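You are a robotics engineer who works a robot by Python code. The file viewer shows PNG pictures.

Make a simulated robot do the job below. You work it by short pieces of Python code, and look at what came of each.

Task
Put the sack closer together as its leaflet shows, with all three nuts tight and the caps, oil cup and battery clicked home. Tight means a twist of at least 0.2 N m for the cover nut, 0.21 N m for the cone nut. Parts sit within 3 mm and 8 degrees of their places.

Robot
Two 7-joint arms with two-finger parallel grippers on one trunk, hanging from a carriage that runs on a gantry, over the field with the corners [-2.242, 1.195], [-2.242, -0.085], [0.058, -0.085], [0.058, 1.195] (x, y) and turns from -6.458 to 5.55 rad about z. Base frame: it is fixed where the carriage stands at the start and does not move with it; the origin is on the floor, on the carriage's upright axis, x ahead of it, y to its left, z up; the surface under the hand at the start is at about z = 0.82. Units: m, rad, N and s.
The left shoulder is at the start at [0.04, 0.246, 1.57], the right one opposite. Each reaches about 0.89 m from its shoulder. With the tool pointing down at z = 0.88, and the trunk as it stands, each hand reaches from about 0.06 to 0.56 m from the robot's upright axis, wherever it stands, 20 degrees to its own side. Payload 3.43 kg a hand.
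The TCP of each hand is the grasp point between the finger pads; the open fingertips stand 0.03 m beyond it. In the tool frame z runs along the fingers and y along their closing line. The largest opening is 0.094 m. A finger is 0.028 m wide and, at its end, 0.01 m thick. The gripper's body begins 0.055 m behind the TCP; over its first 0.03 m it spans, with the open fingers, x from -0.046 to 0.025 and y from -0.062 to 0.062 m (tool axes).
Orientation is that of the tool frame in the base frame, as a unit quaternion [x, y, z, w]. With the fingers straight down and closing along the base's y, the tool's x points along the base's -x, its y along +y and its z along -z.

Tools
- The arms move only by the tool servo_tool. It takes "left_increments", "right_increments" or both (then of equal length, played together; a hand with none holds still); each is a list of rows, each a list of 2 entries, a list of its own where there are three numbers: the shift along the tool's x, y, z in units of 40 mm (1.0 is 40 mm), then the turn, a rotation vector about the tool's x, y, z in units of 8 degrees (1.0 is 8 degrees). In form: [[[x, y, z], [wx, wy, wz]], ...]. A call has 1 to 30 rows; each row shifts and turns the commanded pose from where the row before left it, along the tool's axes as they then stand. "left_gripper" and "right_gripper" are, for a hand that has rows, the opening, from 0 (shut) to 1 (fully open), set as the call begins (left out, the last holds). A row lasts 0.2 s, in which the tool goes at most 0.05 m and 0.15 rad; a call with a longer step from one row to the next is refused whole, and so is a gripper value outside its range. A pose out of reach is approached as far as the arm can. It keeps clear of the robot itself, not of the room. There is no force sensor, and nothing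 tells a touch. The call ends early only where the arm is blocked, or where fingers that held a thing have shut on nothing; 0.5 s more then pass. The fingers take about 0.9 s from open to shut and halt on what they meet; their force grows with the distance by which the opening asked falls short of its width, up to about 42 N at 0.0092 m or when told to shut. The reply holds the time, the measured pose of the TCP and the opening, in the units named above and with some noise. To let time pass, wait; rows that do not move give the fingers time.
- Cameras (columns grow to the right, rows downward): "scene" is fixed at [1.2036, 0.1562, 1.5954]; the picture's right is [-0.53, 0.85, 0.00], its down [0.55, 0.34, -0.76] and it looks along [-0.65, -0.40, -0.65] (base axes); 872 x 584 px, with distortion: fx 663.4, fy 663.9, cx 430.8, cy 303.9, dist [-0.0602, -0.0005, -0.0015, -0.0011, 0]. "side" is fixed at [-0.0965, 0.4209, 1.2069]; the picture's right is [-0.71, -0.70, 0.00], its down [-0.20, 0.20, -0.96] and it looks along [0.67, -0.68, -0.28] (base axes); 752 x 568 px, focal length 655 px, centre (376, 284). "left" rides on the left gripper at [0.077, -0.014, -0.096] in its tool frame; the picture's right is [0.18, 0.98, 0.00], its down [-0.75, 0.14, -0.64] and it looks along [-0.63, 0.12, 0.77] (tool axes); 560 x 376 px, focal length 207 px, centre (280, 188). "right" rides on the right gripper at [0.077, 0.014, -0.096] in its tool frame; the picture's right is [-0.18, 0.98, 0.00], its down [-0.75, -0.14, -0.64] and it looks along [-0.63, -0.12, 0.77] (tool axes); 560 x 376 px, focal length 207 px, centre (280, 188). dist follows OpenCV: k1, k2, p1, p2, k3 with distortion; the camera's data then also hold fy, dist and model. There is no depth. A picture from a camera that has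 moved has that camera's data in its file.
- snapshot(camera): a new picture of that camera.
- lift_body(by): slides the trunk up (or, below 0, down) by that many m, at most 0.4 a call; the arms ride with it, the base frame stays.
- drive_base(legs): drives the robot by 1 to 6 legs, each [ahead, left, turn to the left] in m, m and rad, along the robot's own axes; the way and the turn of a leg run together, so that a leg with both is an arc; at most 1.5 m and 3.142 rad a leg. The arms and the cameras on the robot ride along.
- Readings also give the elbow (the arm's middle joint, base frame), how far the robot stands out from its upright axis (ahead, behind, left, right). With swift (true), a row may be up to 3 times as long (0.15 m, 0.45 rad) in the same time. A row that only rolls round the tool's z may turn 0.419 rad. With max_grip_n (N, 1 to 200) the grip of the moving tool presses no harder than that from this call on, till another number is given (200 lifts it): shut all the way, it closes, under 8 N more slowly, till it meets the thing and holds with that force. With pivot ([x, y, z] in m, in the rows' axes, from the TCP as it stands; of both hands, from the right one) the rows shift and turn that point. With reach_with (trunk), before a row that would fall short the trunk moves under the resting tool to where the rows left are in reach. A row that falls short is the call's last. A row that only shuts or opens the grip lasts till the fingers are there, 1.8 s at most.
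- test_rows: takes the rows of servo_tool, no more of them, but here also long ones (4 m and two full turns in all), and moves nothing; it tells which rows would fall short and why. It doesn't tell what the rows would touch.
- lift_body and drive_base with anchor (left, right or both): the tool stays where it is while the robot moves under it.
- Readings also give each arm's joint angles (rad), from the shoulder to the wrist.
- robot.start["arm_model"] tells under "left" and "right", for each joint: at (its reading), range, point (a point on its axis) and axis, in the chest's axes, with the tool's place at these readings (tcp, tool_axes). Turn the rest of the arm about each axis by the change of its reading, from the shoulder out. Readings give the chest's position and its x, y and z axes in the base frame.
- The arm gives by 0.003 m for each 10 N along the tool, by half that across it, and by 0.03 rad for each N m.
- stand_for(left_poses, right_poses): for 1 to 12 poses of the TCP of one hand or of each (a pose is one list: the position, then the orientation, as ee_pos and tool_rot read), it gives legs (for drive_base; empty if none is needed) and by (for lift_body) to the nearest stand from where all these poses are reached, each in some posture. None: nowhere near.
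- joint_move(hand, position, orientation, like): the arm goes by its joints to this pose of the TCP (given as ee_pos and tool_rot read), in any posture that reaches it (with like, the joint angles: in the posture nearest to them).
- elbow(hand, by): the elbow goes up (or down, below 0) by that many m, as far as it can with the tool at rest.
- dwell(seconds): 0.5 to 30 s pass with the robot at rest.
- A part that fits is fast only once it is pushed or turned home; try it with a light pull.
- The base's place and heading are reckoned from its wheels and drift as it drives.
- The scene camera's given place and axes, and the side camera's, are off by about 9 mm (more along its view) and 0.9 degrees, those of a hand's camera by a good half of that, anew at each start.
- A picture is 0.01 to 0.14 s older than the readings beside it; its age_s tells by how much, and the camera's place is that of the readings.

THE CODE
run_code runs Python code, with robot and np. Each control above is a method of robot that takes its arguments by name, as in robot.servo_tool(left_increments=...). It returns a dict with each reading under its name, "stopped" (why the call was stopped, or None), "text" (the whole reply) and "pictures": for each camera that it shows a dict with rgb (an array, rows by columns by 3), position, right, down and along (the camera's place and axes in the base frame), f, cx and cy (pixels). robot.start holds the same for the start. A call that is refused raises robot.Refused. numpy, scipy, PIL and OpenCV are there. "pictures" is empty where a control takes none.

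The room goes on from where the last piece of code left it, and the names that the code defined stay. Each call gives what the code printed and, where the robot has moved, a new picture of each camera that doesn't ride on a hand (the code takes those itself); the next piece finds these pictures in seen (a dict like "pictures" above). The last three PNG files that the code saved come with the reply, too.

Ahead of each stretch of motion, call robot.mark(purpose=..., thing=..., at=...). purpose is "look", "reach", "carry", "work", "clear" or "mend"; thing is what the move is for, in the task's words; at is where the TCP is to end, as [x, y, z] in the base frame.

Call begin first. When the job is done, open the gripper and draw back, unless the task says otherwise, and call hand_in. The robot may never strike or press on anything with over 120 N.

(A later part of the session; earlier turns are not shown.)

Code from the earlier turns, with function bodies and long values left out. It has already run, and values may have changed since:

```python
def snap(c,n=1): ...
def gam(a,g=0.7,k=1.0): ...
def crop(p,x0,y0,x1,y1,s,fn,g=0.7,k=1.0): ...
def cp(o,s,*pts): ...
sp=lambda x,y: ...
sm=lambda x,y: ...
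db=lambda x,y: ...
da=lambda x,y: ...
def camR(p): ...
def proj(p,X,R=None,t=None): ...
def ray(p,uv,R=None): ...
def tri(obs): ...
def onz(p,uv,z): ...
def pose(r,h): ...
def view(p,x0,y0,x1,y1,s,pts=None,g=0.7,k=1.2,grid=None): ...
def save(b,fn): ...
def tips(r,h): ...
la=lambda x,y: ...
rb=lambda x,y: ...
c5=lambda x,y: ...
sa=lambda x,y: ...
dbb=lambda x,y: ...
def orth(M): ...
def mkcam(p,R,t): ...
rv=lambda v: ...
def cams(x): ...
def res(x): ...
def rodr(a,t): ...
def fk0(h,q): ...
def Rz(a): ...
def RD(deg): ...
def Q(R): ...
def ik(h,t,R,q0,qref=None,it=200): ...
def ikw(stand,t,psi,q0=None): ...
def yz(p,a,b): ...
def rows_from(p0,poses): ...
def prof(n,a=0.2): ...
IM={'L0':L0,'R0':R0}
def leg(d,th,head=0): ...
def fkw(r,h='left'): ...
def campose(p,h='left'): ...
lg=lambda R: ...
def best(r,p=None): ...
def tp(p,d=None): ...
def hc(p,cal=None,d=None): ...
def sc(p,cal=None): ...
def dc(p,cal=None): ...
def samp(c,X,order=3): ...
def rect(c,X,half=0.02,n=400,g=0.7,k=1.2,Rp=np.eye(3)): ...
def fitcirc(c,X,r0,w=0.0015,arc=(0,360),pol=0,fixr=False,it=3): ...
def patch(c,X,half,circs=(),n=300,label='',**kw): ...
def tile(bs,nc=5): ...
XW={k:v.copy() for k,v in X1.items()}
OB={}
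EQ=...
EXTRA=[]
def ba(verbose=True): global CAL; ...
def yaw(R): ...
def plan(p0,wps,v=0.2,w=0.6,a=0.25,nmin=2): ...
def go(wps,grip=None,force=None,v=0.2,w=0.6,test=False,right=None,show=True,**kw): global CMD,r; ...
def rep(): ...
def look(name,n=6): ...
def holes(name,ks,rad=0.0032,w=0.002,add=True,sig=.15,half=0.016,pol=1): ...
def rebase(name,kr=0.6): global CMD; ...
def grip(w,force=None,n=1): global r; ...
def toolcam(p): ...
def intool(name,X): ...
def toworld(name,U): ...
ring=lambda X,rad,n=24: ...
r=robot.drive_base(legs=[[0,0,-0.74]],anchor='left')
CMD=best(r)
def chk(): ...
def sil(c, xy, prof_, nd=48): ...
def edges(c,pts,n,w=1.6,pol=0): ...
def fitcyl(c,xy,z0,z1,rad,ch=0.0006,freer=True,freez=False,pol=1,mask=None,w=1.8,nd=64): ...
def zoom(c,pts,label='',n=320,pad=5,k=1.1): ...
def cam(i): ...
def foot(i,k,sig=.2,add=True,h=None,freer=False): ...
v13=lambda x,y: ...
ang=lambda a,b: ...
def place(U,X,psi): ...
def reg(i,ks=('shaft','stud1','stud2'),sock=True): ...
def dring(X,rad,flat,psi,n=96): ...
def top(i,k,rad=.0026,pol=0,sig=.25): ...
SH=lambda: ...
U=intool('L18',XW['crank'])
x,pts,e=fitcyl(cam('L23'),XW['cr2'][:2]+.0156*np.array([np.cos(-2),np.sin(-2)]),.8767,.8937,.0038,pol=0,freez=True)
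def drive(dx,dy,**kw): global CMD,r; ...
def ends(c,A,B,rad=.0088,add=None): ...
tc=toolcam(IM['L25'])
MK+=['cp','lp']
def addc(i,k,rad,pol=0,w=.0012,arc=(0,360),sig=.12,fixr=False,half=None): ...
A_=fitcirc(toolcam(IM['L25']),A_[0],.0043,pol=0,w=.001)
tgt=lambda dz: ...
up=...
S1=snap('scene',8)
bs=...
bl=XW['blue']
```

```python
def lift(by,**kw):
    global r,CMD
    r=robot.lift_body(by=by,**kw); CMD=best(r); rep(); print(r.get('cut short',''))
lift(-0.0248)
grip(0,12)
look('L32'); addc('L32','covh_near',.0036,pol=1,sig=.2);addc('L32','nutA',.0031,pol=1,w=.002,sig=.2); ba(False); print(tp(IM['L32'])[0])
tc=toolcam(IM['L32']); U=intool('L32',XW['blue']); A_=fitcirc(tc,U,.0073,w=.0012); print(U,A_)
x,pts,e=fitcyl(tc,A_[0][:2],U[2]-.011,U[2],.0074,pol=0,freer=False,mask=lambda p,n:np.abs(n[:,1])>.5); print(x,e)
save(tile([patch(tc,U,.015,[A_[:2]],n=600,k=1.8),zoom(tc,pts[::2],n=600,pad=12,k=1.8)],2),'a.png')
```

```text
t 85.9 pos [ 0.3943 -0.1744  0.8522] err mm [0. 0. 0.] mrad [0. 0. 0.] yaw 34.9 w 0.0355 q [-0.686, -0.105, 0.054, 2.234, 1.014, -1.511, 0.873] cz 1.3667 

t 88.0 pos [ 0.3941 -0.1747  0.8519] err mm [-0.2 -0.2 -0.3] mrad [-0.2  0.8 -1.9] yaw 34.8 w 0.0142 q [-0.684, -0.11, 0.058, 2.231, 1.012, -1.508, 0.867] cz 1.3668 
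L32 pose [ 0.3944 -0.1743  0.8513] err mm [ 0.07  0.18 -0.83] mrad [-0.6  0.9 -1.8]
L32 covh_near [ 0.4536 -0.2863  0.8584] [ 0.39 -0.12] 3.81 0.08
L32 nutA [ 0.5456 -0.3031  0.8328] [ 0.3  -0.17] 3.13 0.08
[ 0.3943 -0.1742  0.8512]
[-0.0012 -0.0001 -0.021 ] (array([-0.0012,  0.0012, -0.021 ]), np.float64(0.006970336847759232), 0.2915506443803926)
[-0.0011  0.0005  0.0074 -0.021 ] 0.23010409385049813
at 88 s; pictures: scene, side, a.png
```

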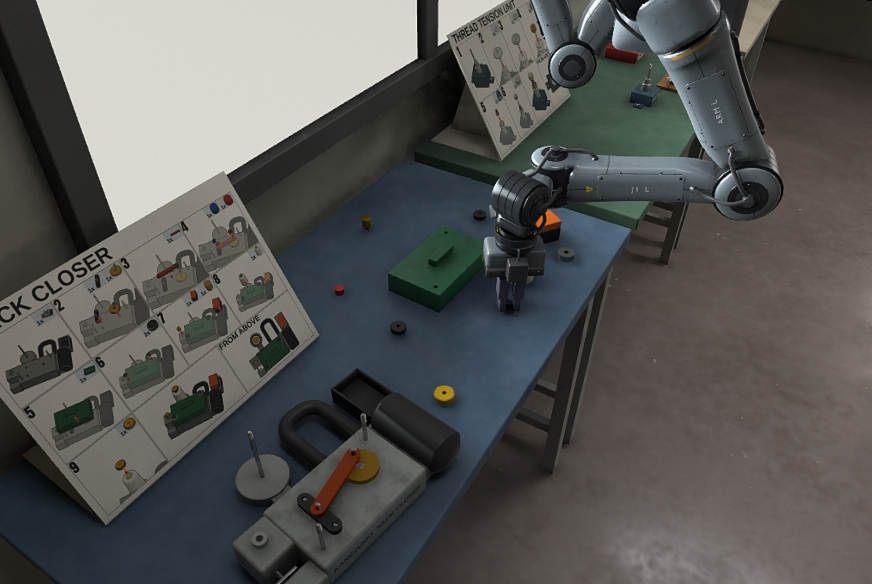

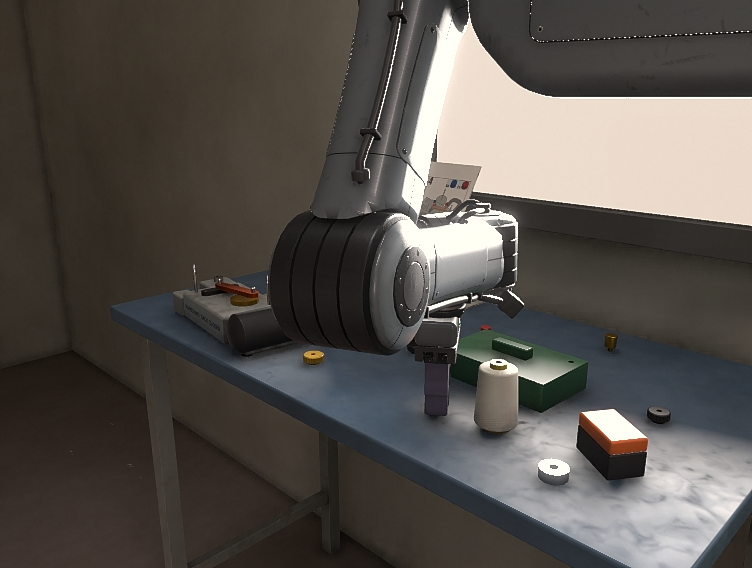

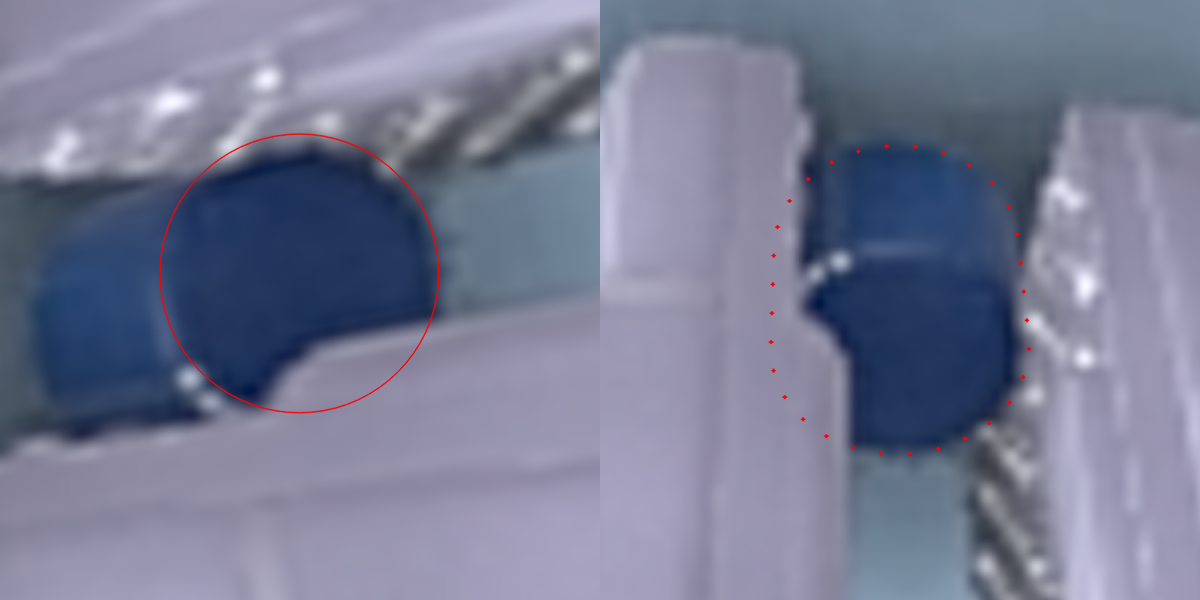

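```python
UB=np.array([-0.0011,0.0002,-0.032])
robot.mark(purpose='carry',thing='blue cap onto the lever pin',at=[0.905,-0.178,0.916])
lift(0.028)
def capfit(i,U,rad,h=.011):
    tc=toolcam(IM[i]); x,pts,e=fitcyl(tc,U[:2],U[2],U[2]+h,rad,pol=0,freer=False,mask=lambda p,n:np.abs(n[:,1])>.5); print('cap',i,x[:2]*1e3,round(e,2)); return zoom(tc,pts[::2],n=300,pad=10,k=1.6)
look('L33',3); capfit('L33',UB,.0074)
wp=[([0.5,-0.17,0.892],RD(38)),([0.66,-0.155,0.937],RD(42)),([0.76,-0.15,0.947],RD(40)),([0.85,-0.158,0.946],RD(38)),([0.897,-0.170,0.944],RD(38))]
go(wp,v=0.16); chk()
look('L34'); b=capfit('L34',UB,.0074)
save(view(IM['L34'],40,20,520,270,3.5,proj(hc(IM['L34']),np.array([XW[k] for k in MK])),k=1.0),'a.png')
```

```text
t 89.0 pos [ 0.3948 -0.1737  0.8795] err mm [0. 0. 0.] mrad [0. 0. 0.] yaw 34.8 w 0.0142 q [-0.684, -0.108, 0.056, 2.232, 1.021, -1.51, 0.862] cz 1.3951 

L33 pose [ 0.3942 -0.1743  0.8792] err mm [-0.59 -0.58 -0.27] mrad [-0.3  0.9  0.5]
cap L33 [-1.1305  0.3036] 0.16
t 93.0 pos [ 0.8962 -0.1674  0.9433] err mm [-0.8  2.6 -0.7] mrad [3.4 1.3 5.8] yaw 38.3 w 0.0142 q [0.358, 0.653, 1.009, 0.843, 0.585, -1.578, 0.337] cz 1.3951 
L34 pose [ 0.8959 -0.1675  0.943 ] err mm [-1.15  2.46 -0.97] mrad [3.  1.4 5.3]
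cap L34 [-1.2452  0.6717] 0.27
at 93 s; pictures: scene, side, a.png
```

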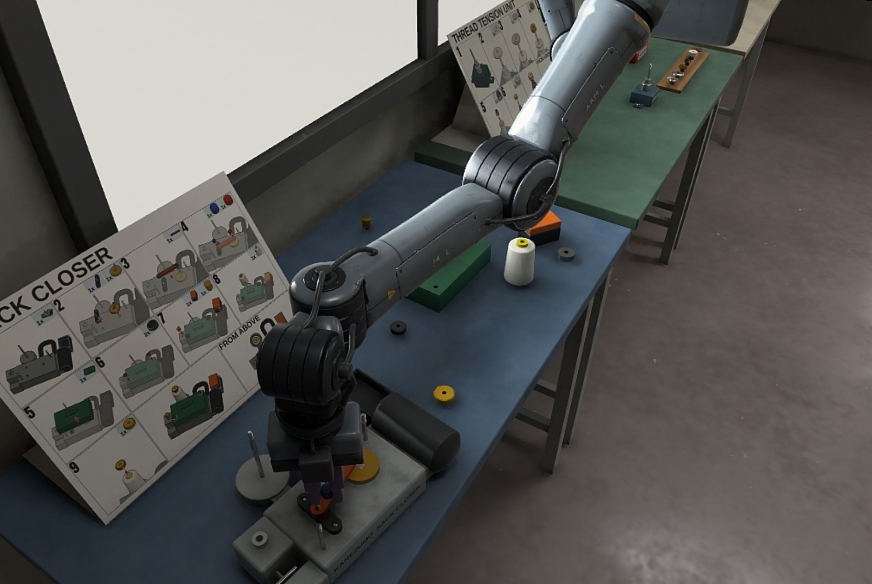

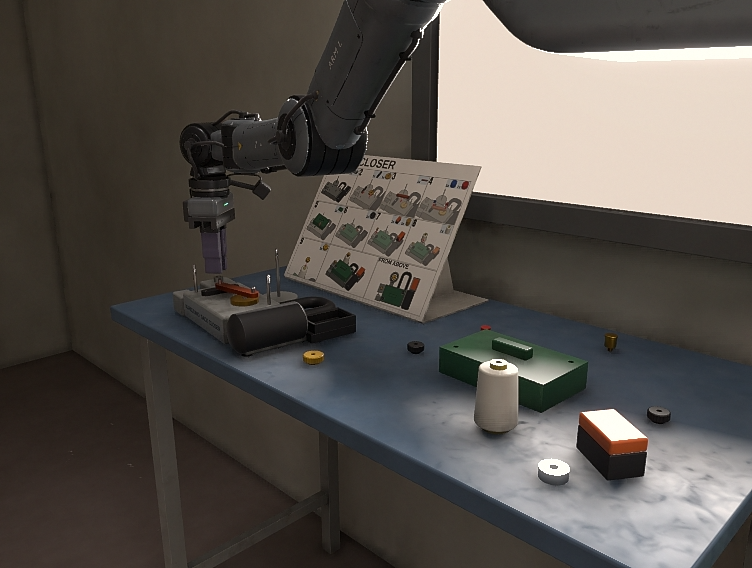

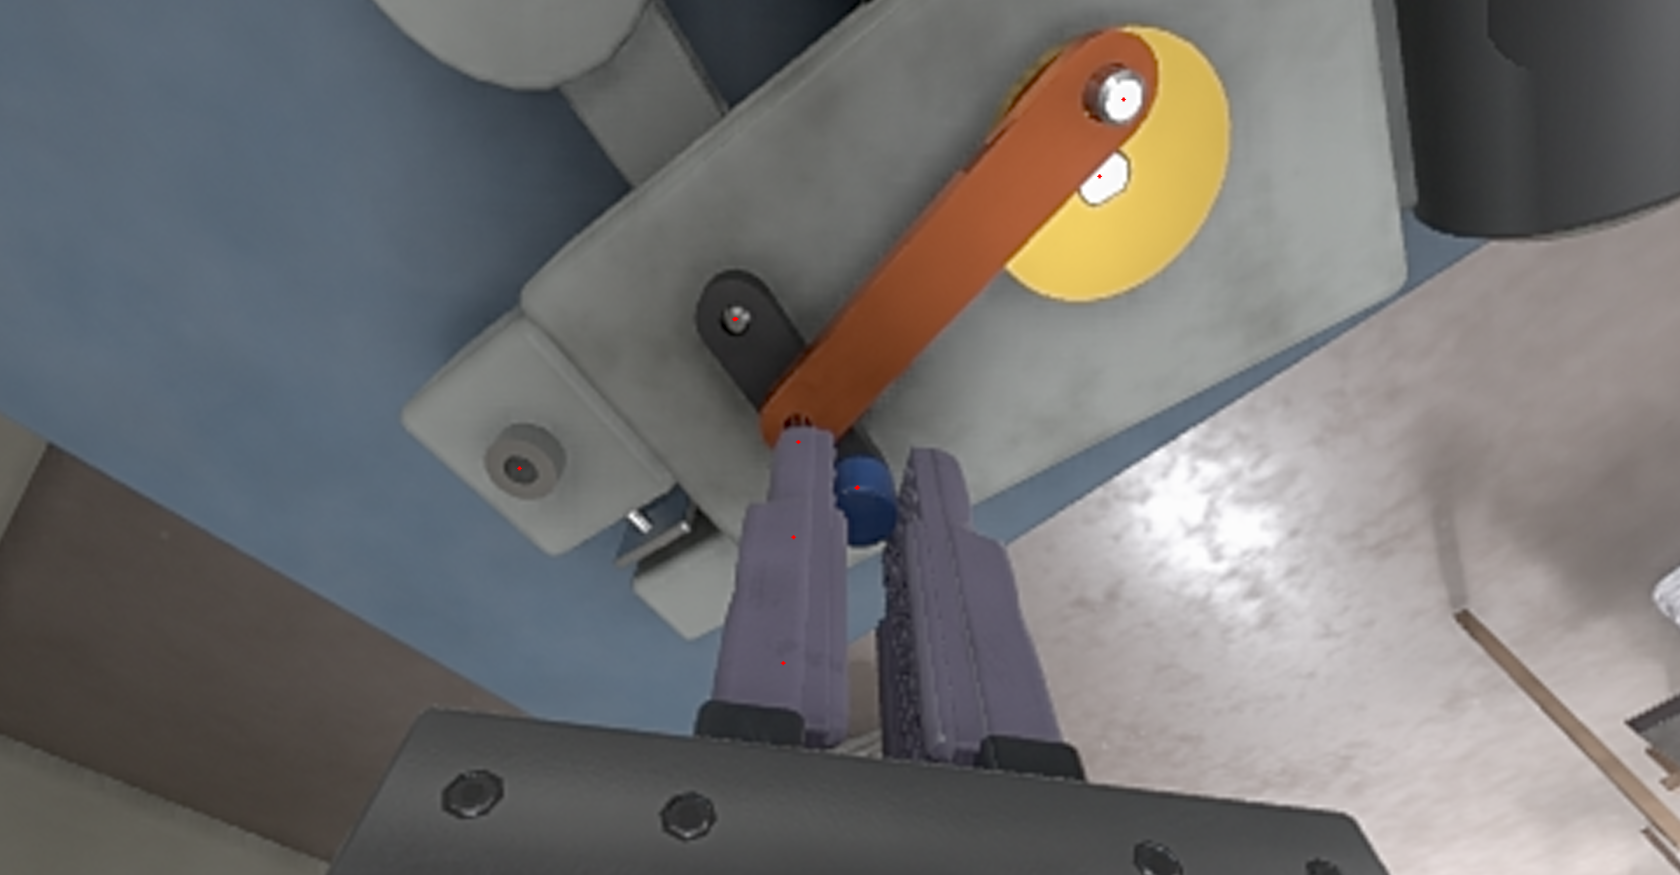

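```python
XW['lv1']=XW['lev1'].copy();XW['lv2']=XW['lev2'].copy();XW['cr3']=XW['cr2'].copy(); OB['L30','cr3']=OB.pop(('L30','cr2')); EQ.append(['lev1','lv1','lv2','cr3'])
bs=[addc('S3','lv2',.009,arc=(-190,0),fixr=True,sig=.15),addc('S3','lv1',.009,arc=(-10,180),fixr=True,sig=.15),addc('S3','cr3',.024,arc=(0,200),fixr=True)]
def regA(i): 
    b=[addc(i,'sock',.0042,pol=1),addc(i,'lv2',.009,arc=(-180,0),fixr=True,sig=.2),addc(i,'cr3',.024,arc=(0,190),fixr=True),addc(i,'lkA',.009,arc=(90,270),fixr=True,w=.0008,sig=.2)]; ba(False); return b
bs+=regA('L34'); rebase('L34')
LP=lambda:np.r_[((XW['lv1']+XW['lv2'])/2)[:2],.8928]
tgt=lambda dz:place(UB,LP()+[0,0,dz],38)
go([tgt(0.009),tgt(0.003)],v=0.04); chk()
look('L35'); S1=snap('scene',6); bs+=regA('L35')
hw=toworld('L35',UB); print((hw-LP())*1e3)
x,pts,e=fitcyl(sc(S1),hw[:2],hw[2],hw[2]+.011,.0074,pol=0,freer=False); print('scene',(x[:2]-LP()[:2])*1e3); bs.append(zoom(sc(S1),pts[::2],n=300,k=2))
save(tile(bs,6),'b.png')
```

```text
S3 lv2 [ 0.9007 -0.2042  0.8764] [ 0.26 -0.12] 9.0 0.1
S3 lv1 [ 0.9088 -0.152   0.8764] [ 0.18 -0.19] 9.0 0.14
S3 cr3 [ 0.824  -0.1751  0.8763] [ 0.38 -0.62] 24.0 0.08
L34 sock [ 0.9702 -0.214   0.8776] [0.39 0.57] 4.24 0.07
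L34 lv2 [ 0.9007 -0.2037  0.8764] [0.25 0.34] 9.0 0.09
L34 cr3 [ 0.8239 -0.174   0.8763] [0.26 0.42] 24.0 0.09
L34 lkA [ 0.8176 -0.1889  0.8841] [0.01 0.38] 9.0 0.07
t 94.4 pos [ 0.9064 -0.1784  0.9287] err mm [ 0.8 -0.9  0.9] mrad [ 4.7  0.8 -2. ] yaw 37.9 w 0.0142 q [0.428, 0.693, 1.011, 0.696, 0.527, -1.478, 0.374] cz 1.3951 
L35 pose [ 0.9062 -0.1785  0.9285] err mm [ 0.64 -0.99  0.7 ] mrad [ 4.3  0.7 -2.5]
L35 sock [ 0.9708 -0.2135  0.8777] [1.14 0.91] 4.22 0.06
L35 lv2 [ 0.8993 -0.2047  0.8765] [-1.26 -0.52] 9.0 0.13
L35 cr3 [ 0.8241 -0.1735  0.8765] [0.17 1.31] 24.0 0.13
L35 lkA [ 0.8179 -0.1895  0.8842] [0.17 0.03] 9.0 0.26
[ 0.5745 -1.3791  2.9554]
scene [ 1.0129 -1.7673]
at 94 s; pictures: scene, side, b.png
```

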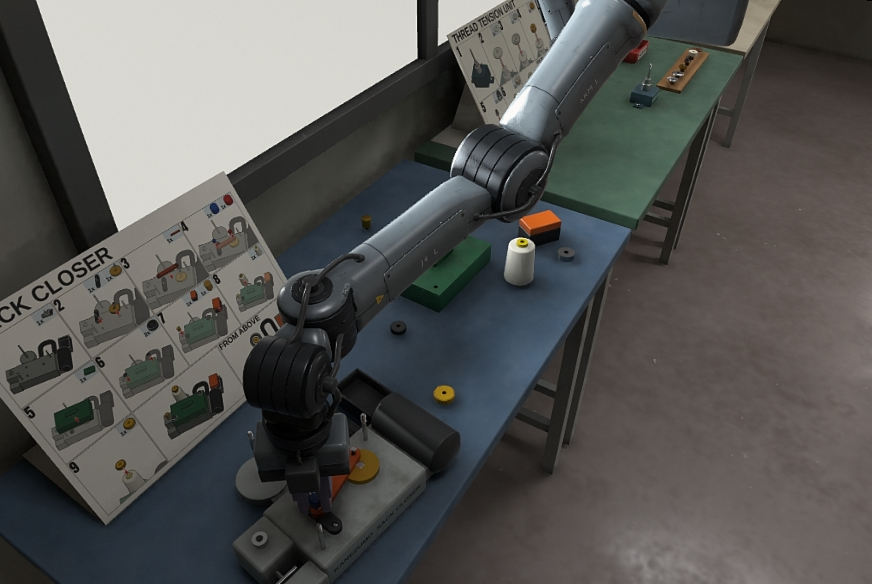

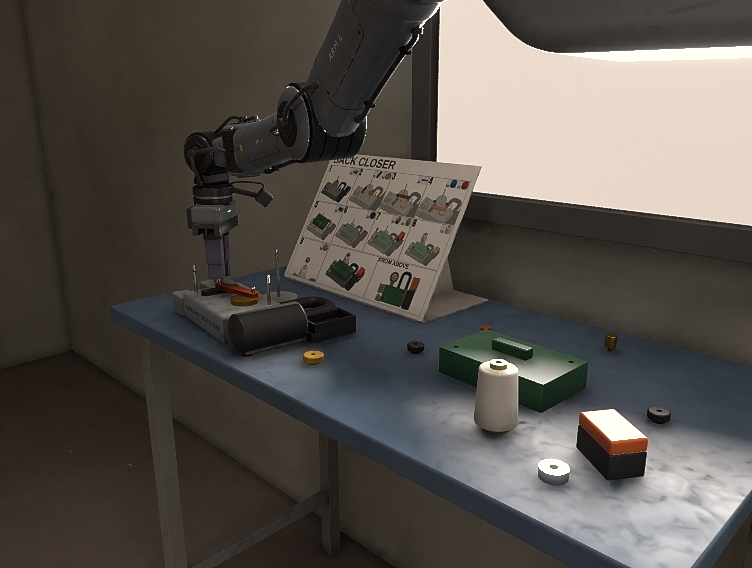

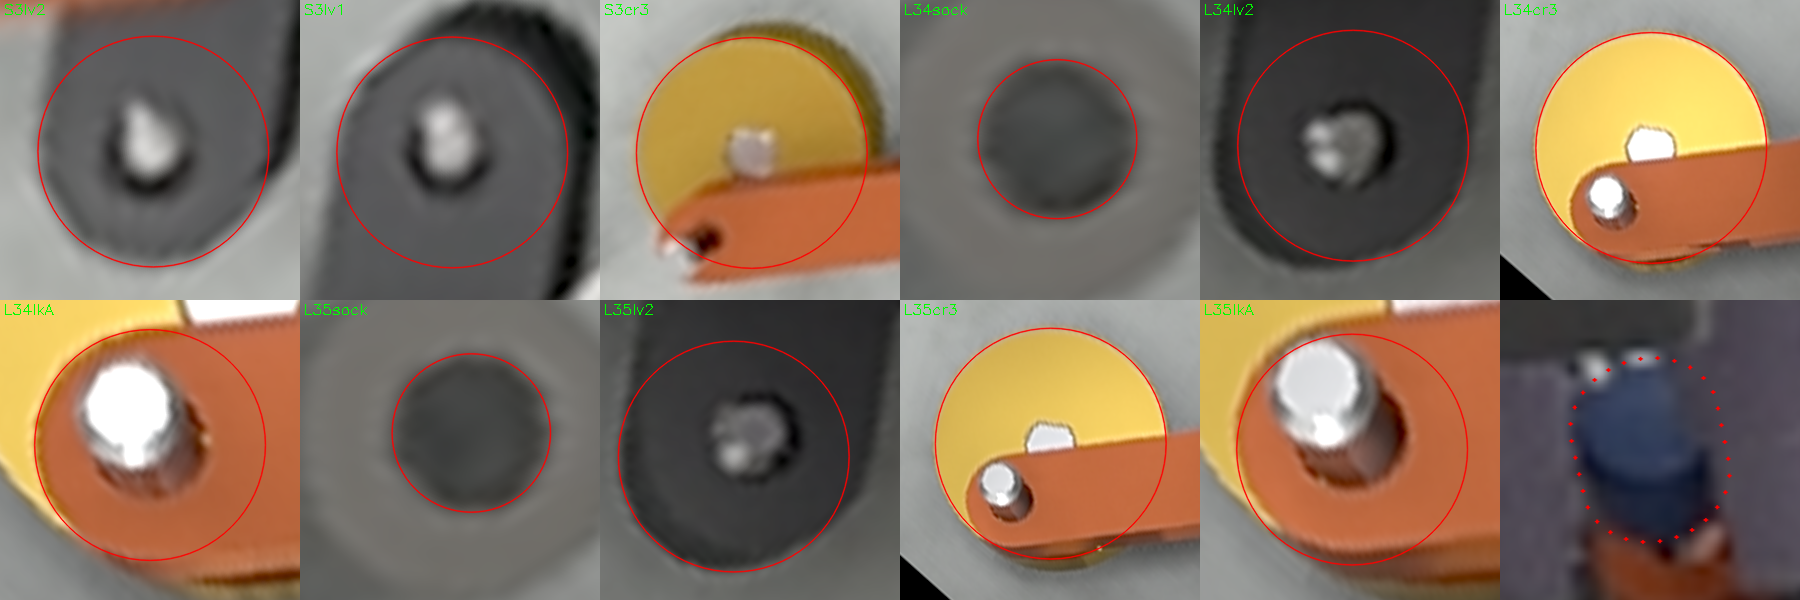

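```python
def regA(i):
    for k in('lv2','lkA','cp2'): OB.pop((i,k),None)
    b=[addc(i,'sock',.0042,pol=1),addc(i,'cr3',.024,arc=(0,190),fixr=True)]; ba(False)
    b+=[addc(i,'lv2',.0034,pol=1,arc=(-100,100),fixr=True,w=.0006,sig=.2),addc(i,'lkA',.009,arc=(90,200),fixr=True,w=.0006,sig=.25)]; ba(False); return b
bs=regA('L34')+regA('L35')
hw=toworld('L35',UB); print((hw-LP())*1e3,IM['L35']['d']*1e3)
Y=fitcirc(sc(S1),hw+[0,0,.011],.0072,w=.001,arc=(-45,135),fixr=True,pol=-1); print((Y[0]-LP())*1e3)
bs.append(zoom(sc(S1),proj(sc(S1),np.vstack([ring(hw,.0074,16),ring(hw+[0,0,.011],.0074,16)])),n=300,k=2))
bs.append(zoom(cam('L35'),proj(cam('L35'),np.vstack([ring(hw,.0074,16),ring(LP()-[0,0,.009],.003,16)])),n=300,k=1.5))
save(tile(bs,5),'b.png')
```

```text
L34 sock [ 0.9697 -0.2144  0.8779] [-0.05 -0.05] 4.22 0.07
L34 cr3 [ 0.8239 -0.1748  0.8766] [-0.05 -0.17] 24.0 0.08
L34 lv2 [ 0.8988 -0.2057  0.8764] [-0.23 -0.38] 3.4 0.16
L34 lkA [ 0.8177 -0.189   0.8835] [0.02 0.9 ] 9.0 0.05
L35 sock [ 0.9698 -0.2143  0.8779] [0.07 0.01] 4.2 0.05
L35 cr3 [ 0.8239 -0.1746  0.8766] [0.   0.03] 24.0 0.08
L35 lv2 [ 0.8986 -0.2055  0.8764] [-0.43  0.02] 3.4 0.35
L35 lkA [ 0.8178 -0.1893  0.8844] [-0.03  0.02] 9.0 0.04
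[ 1.2515 -0.8183  2.877 ] [-0.2475 -0.6303 -0.8225 -0.0376  0.1651  0.2433]
[ 0.7312 -0.4088 13.877 ]
at 94 s; pictures: b.png
```

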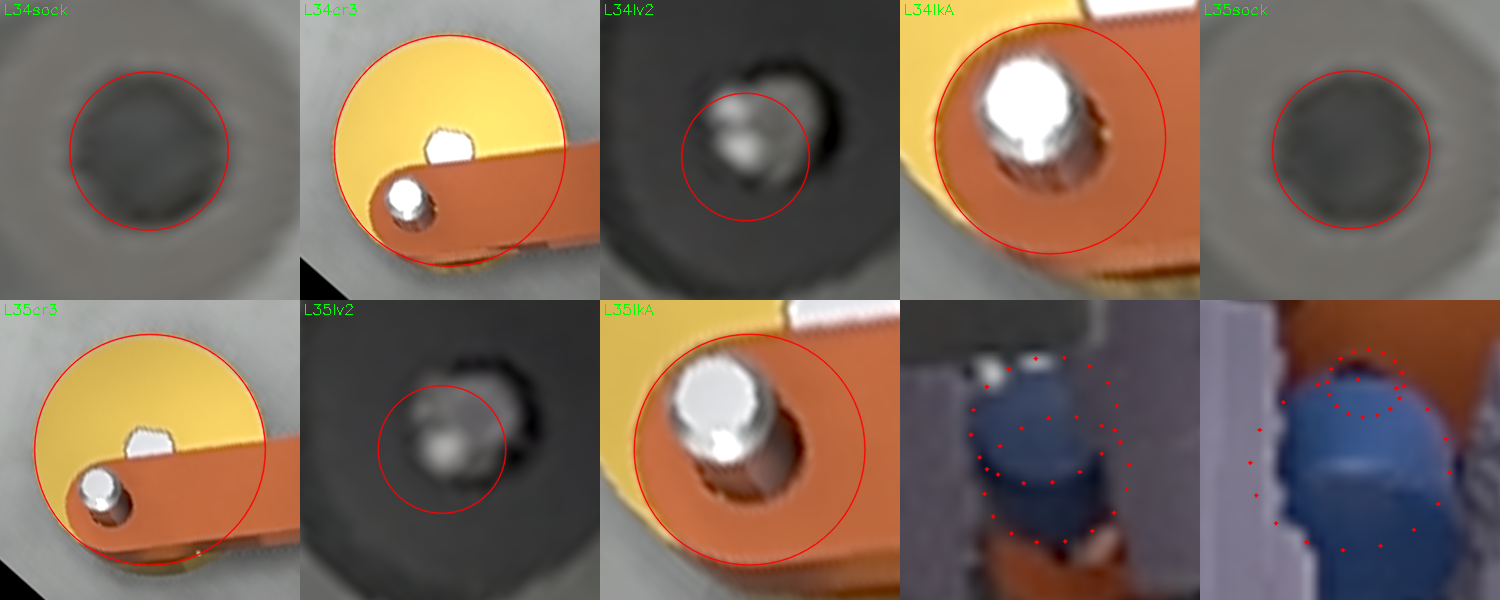

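```python
EXTRA.append(lambda X,l:np.r_[(X['lv1']-X['lev1'])[:2],(X['lv2']-X['lev2'])[:2]]/.0002)
for i in('L34','L35'): OB.pop((i,'lv2'))
ba(False); print(XW['lv1'],XW['lv2'])
bs=regA('L34')+regA('L35')
hw=toworld('L35',UB); print((hw-LP())*1e3,IM['L35']['d']*1e3,LP())
Y=fitcirc(sc(S1),hw+[0,0,.011],.0072,w=.001,arc=(-45,135),fixr=True,pol=-1); print((Y[0]-LP())*1e3)
bs.append(zoom(sc(S1),proj(sc(S1),np.vstack([ring(hw,.0074,16),ring(hw+[0,0,.011],.0074,16)])),n=300,k=2))
bs.append(zoom(cam('L35'),proj(cam('L35'),np.vstack([ring(hw,.0074,16),ring(LP()-[0,0,.009],.003,16)])),n=300,k=1.5))
save(tile(bs,5),'b.png')
```

```text
[ 0.9086 -0.1517  0.8766] [ 0.9005 -0.2039  0.8766]
L34 sock [ 0.9698 -0.2143  0.8778] [ 0.02 -0.  ] 4.22 0.07
L34 cr3 [ 0.8239 -0.1747  0.8766] [-0.    0.03] 24.0 0.08
L34 lv2 [ 0.9006 -0.204   0.8766] [ 0.05 -0.05] 3.4 0.05
L34 lkA [ 0.8178 -0.1894  0.8844] [ 0.04 -0.03] 9.0 0.04
L35 sock [ 0.9698 -0.2143  0.8778] [0.04 0.  ] 4.2 0.06
L35 cr3 [ 0.8239 -0.1747  0.8766] [-0. -0.] 24.0 0.07
L35 lv2 [ 0.9006 -0.204   0.8766] [0.   0.01] 3.4 0.09
L35 lkA [ 0.8177 -0.1893  0.8843] [-0.09  0.1 ] 9.0 0.04
[ 0.3145 -1.6898  2.8785] [-0.3179 -0.626  -0.821  -0.0444  0.0615  0.1153] [ 0.9046 -0.1778  0.8928]
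[-0.0975 -1.2189 13.8785]
at 94 s; pictures: b.png
```

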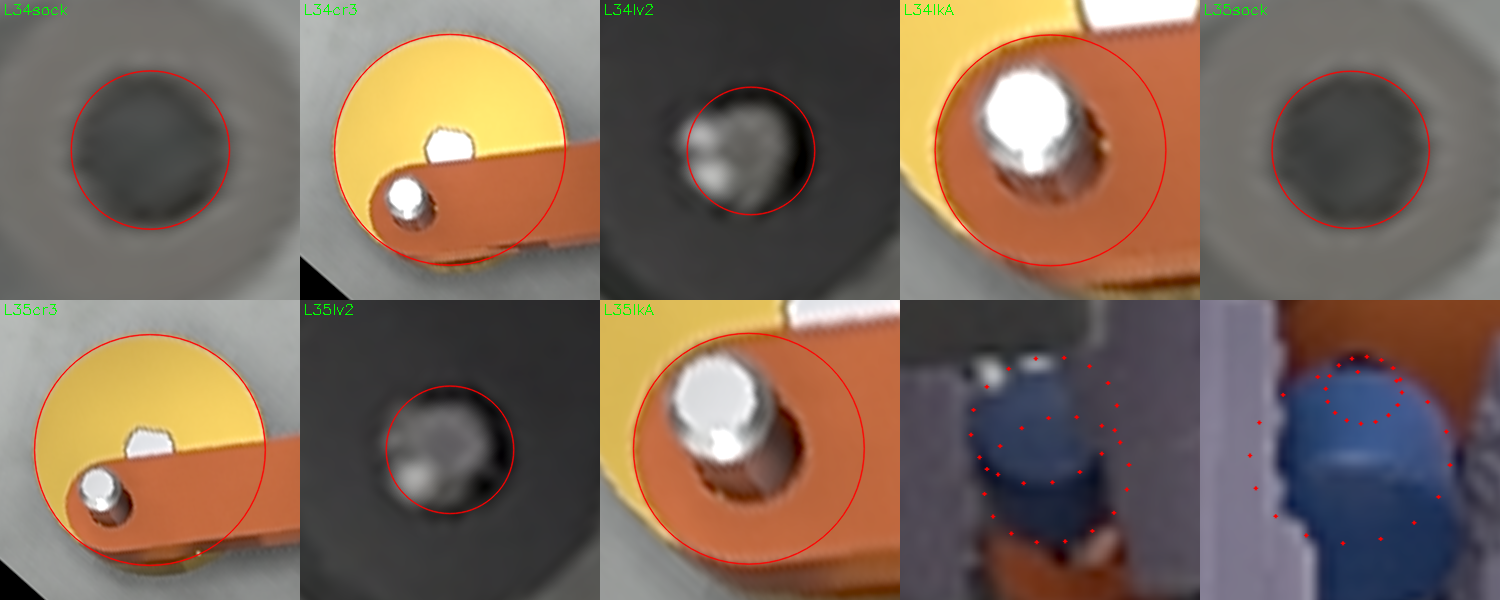

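```python
rebase('L35',0.0); p=CMD[0]+[-0.00025,0.0015,0]
go([(p+[0,0,-0.001],CMD[1]),(p+[0,0,-0.0065],CMD[1])],v=0.01); chk()
look('L36'); bs=regA('L36'); bs.append(capfit('L36',UB,.0074)); print((toworld('L36',UB)-LP())*1e3)
save(tile(bs,5),'b.png')
```

```text
t 95.8 pos [ 0.9057 -0.1777  0.9218] err mm [ 0.  -0.1  0.6] mrad [ 4.9  1.1 -2.9] yaw 37.8 w 0.0142 q [0.431, 0.695, 1.021, 0.674, 0.517, -1.457, 0.375] cz 1.3951 
L36 pose [ 0.9056 -0.1777  0.9215] err mm [-0.06 -0.06  0.31] mrad [ 4.4  0.4 -2.6]
L36 sock [ 0.9695 -0.2143  0.8778] [-0.23  0.02] 4.22 0.05
L36 cr3 [ 0.8238 -0.1748  0.8766] [-0.09 -0.08] 24.0 0.08
L36 lv2 [ 0.9009 -0.2039  0.8766] [0.31 0.08] 3.4 0.07
L36 lkA [ 0.8178 -0.1893  0.8844] [0.05 0.07] 9.0 0.05
cap L36 [-1.1832  0.7574] 0.27
[ 0.0473 -0.275  -3.2095]
at 96 s; pictures: scene, side, b.png
```

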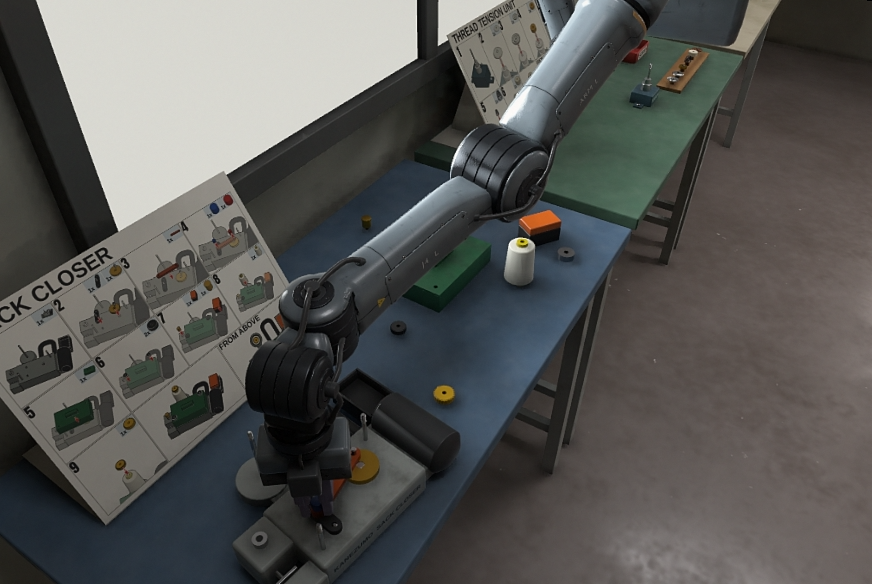

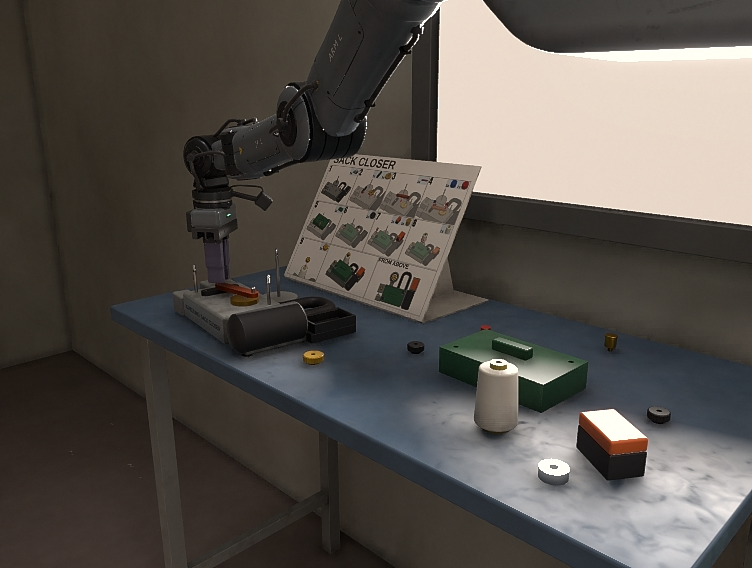

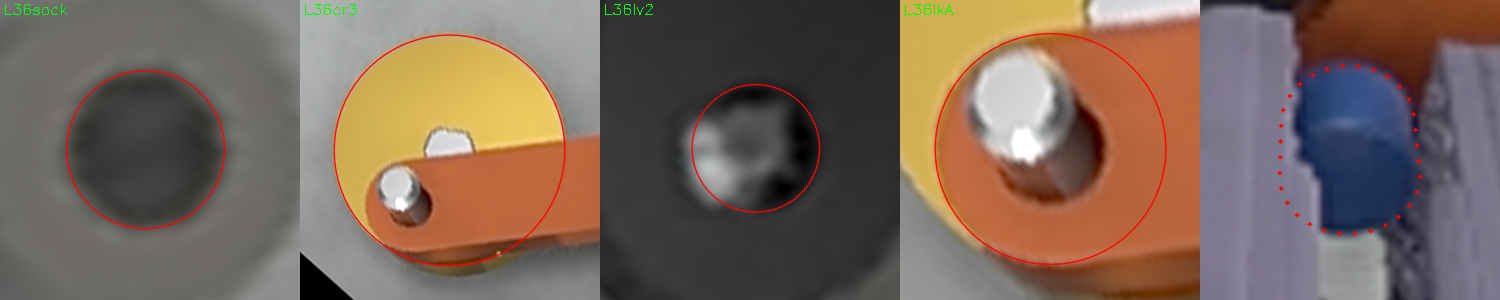

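```python
robot.mark(purpose='work',thing='press the blue cap home',at=[0.9056,-0.1777,0.915])
go([(CMD[0]+[0,0.0001,-0.012],CMD[1])],v=0.012,force=30,grip=0); chk()
look('L37'); bs=regA('L37'); bs.append(capfit('L37',UB,.0074)); print((toworld('L37',UB)-LP())*1e3,tp(IM['L37'])[0]-CMD[0])
save(tile(bs,5),'b.png')
D1=snap('side',4);S1=snap('scene',4)
save(np.hstack([view(IM['L37'],250,120,330,200,8,k=1.4),view(S1,298,485,338,525,16,k=2),view(D1,195,265,235,305,16,k=1.8)]),'a.png')
```

```text
t 97.4 pos [ 0.9062 -0.1768  0.9172] err mm [0.5 0.7 8. ] mrad [ 3.   3.1 -0.7] yaw 38.0 w 0.0141 q [0.438, 0.7, 1.03, 0.644, 0.504, -1.435, 0.384] cz 1.3952 
L37 pose [ 0.9064 -0.1766  0.9162] err mm [0.7  0.88 6.97] mrad [ 2.9  2.1 -0.9]
L37 sock [ 0.9699 -0.2137  0.8778] [0.18 0.62] 4.18 0.06
L37 cr3 [ 0.8239 -0.1741  0.8766] [0.04 0.67] 24.0 0.07
L37 lv2 [ 0.9007 -0.2039  0.8766] [ 0.1  -0.04] 3.4 0.09
L37 lkA [ 0.8178 -0.1892  0.8844] [-0.01  0.11] 9.0 0.06
cap L37 [-0.6408  1.4377] 0.32
[ 0.628   0.1813 -8.7885] [0.0006 0.0004 0.0068]
at 97 s; pictures: scene, side, b.png, a.png
```

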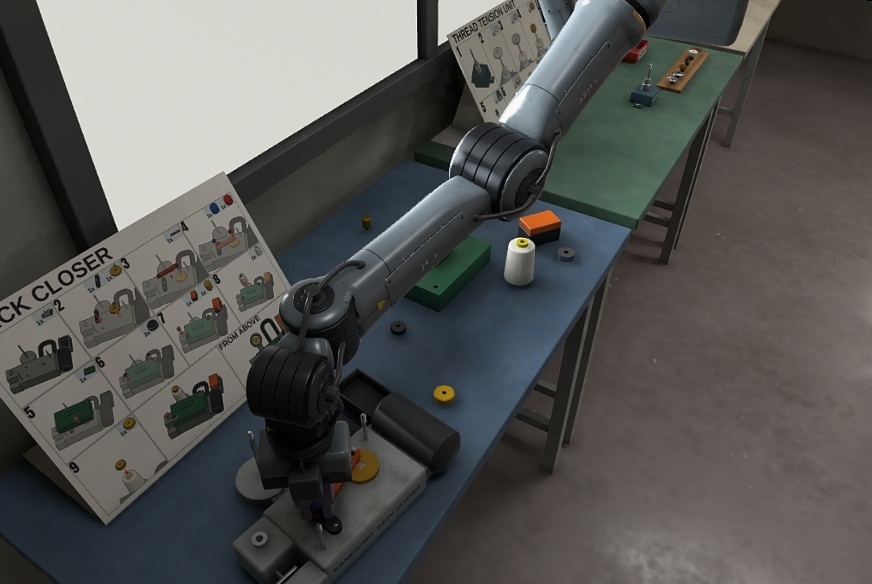

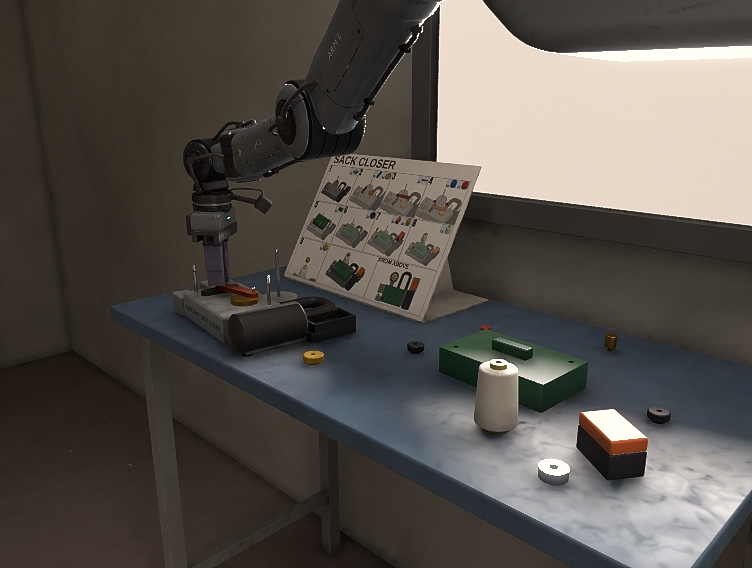

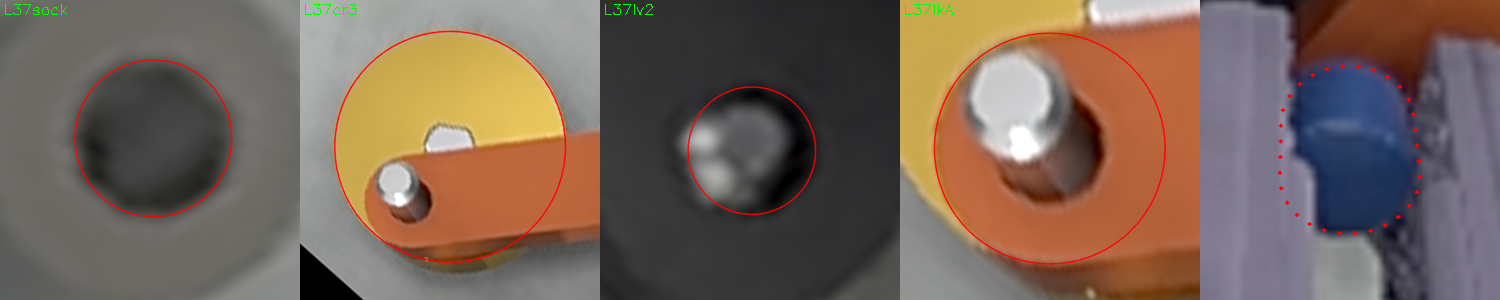

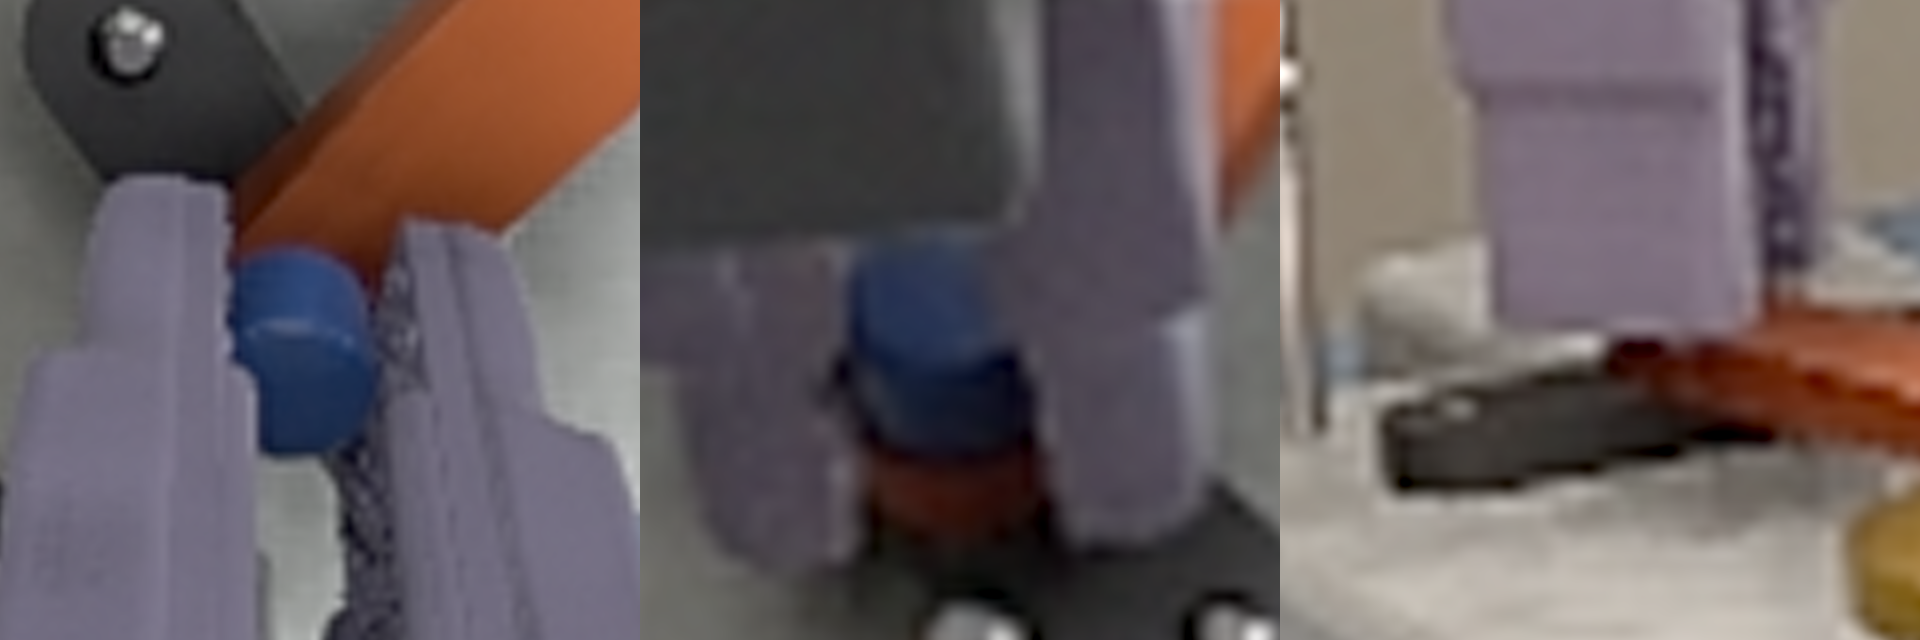

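```python
robot.mark(purpose='work',thing='light pull on the blue cap',at=[0.9056,-0.1777,0.919])
go([(CMD[0]+[0,0,0.010],CMD[1])],v=0.015); chk()
look('L38'); bs=[addc('L38','sock',.0042,pol=1),addc('L38','cr3',.024,arc=(0,190),fixr=True)]; ba(False); bs.append(capfit('L38',UB,.0074)); print((toworld('L38',UB)-LP())*1e3,tp(IM['L38'])[0]-CMD[0])
D2=snap('side',4);S2=snap('scene',4)
save(np.vstack([np.hstack([view(IM[i],250,110,330,190,7,k=1.4),view(s_,290,485,346,541,10,k=2),view(d_,195,265,245,315,11.2,k=1.8)[:560,:560]]) for i,s_,d_ in(('L37',S1,D1),('L38',S2,D2))]),'a.png')
```

```text
t 98.6 pos [ 0.9054 -0.1775  0.9204] err mm [-0.2  0.1  1.3] mrad [ 5.4 -2.5 -2. ] yaw 37.9 w 0.014 q [0.429, 0.691, 1.023, 0.674, 0.517, -1.45, 0.375] cz 1.3951 
L38 pose [ 0.9054 -0.1773  0.9202] err mm [-0.24  0.23  1.04] mrad [ 5.4 -1.8 -1.7]
L38 sock [ 0.9704 -0.2142  0.8778] [0.69 0.1 ] 4.23 0.05
L38 cr3 [ 0.8238 -0.1744  0.8766] [-0.08  0.27] 24.0 0.13
cap L38 [-0.9782  0.7601] 0.3
[-0.1996  0.1519 -5.1902] [-0.0003  0.0003  0.0004]
at 99 s; pictures: scene, side, a.png
```

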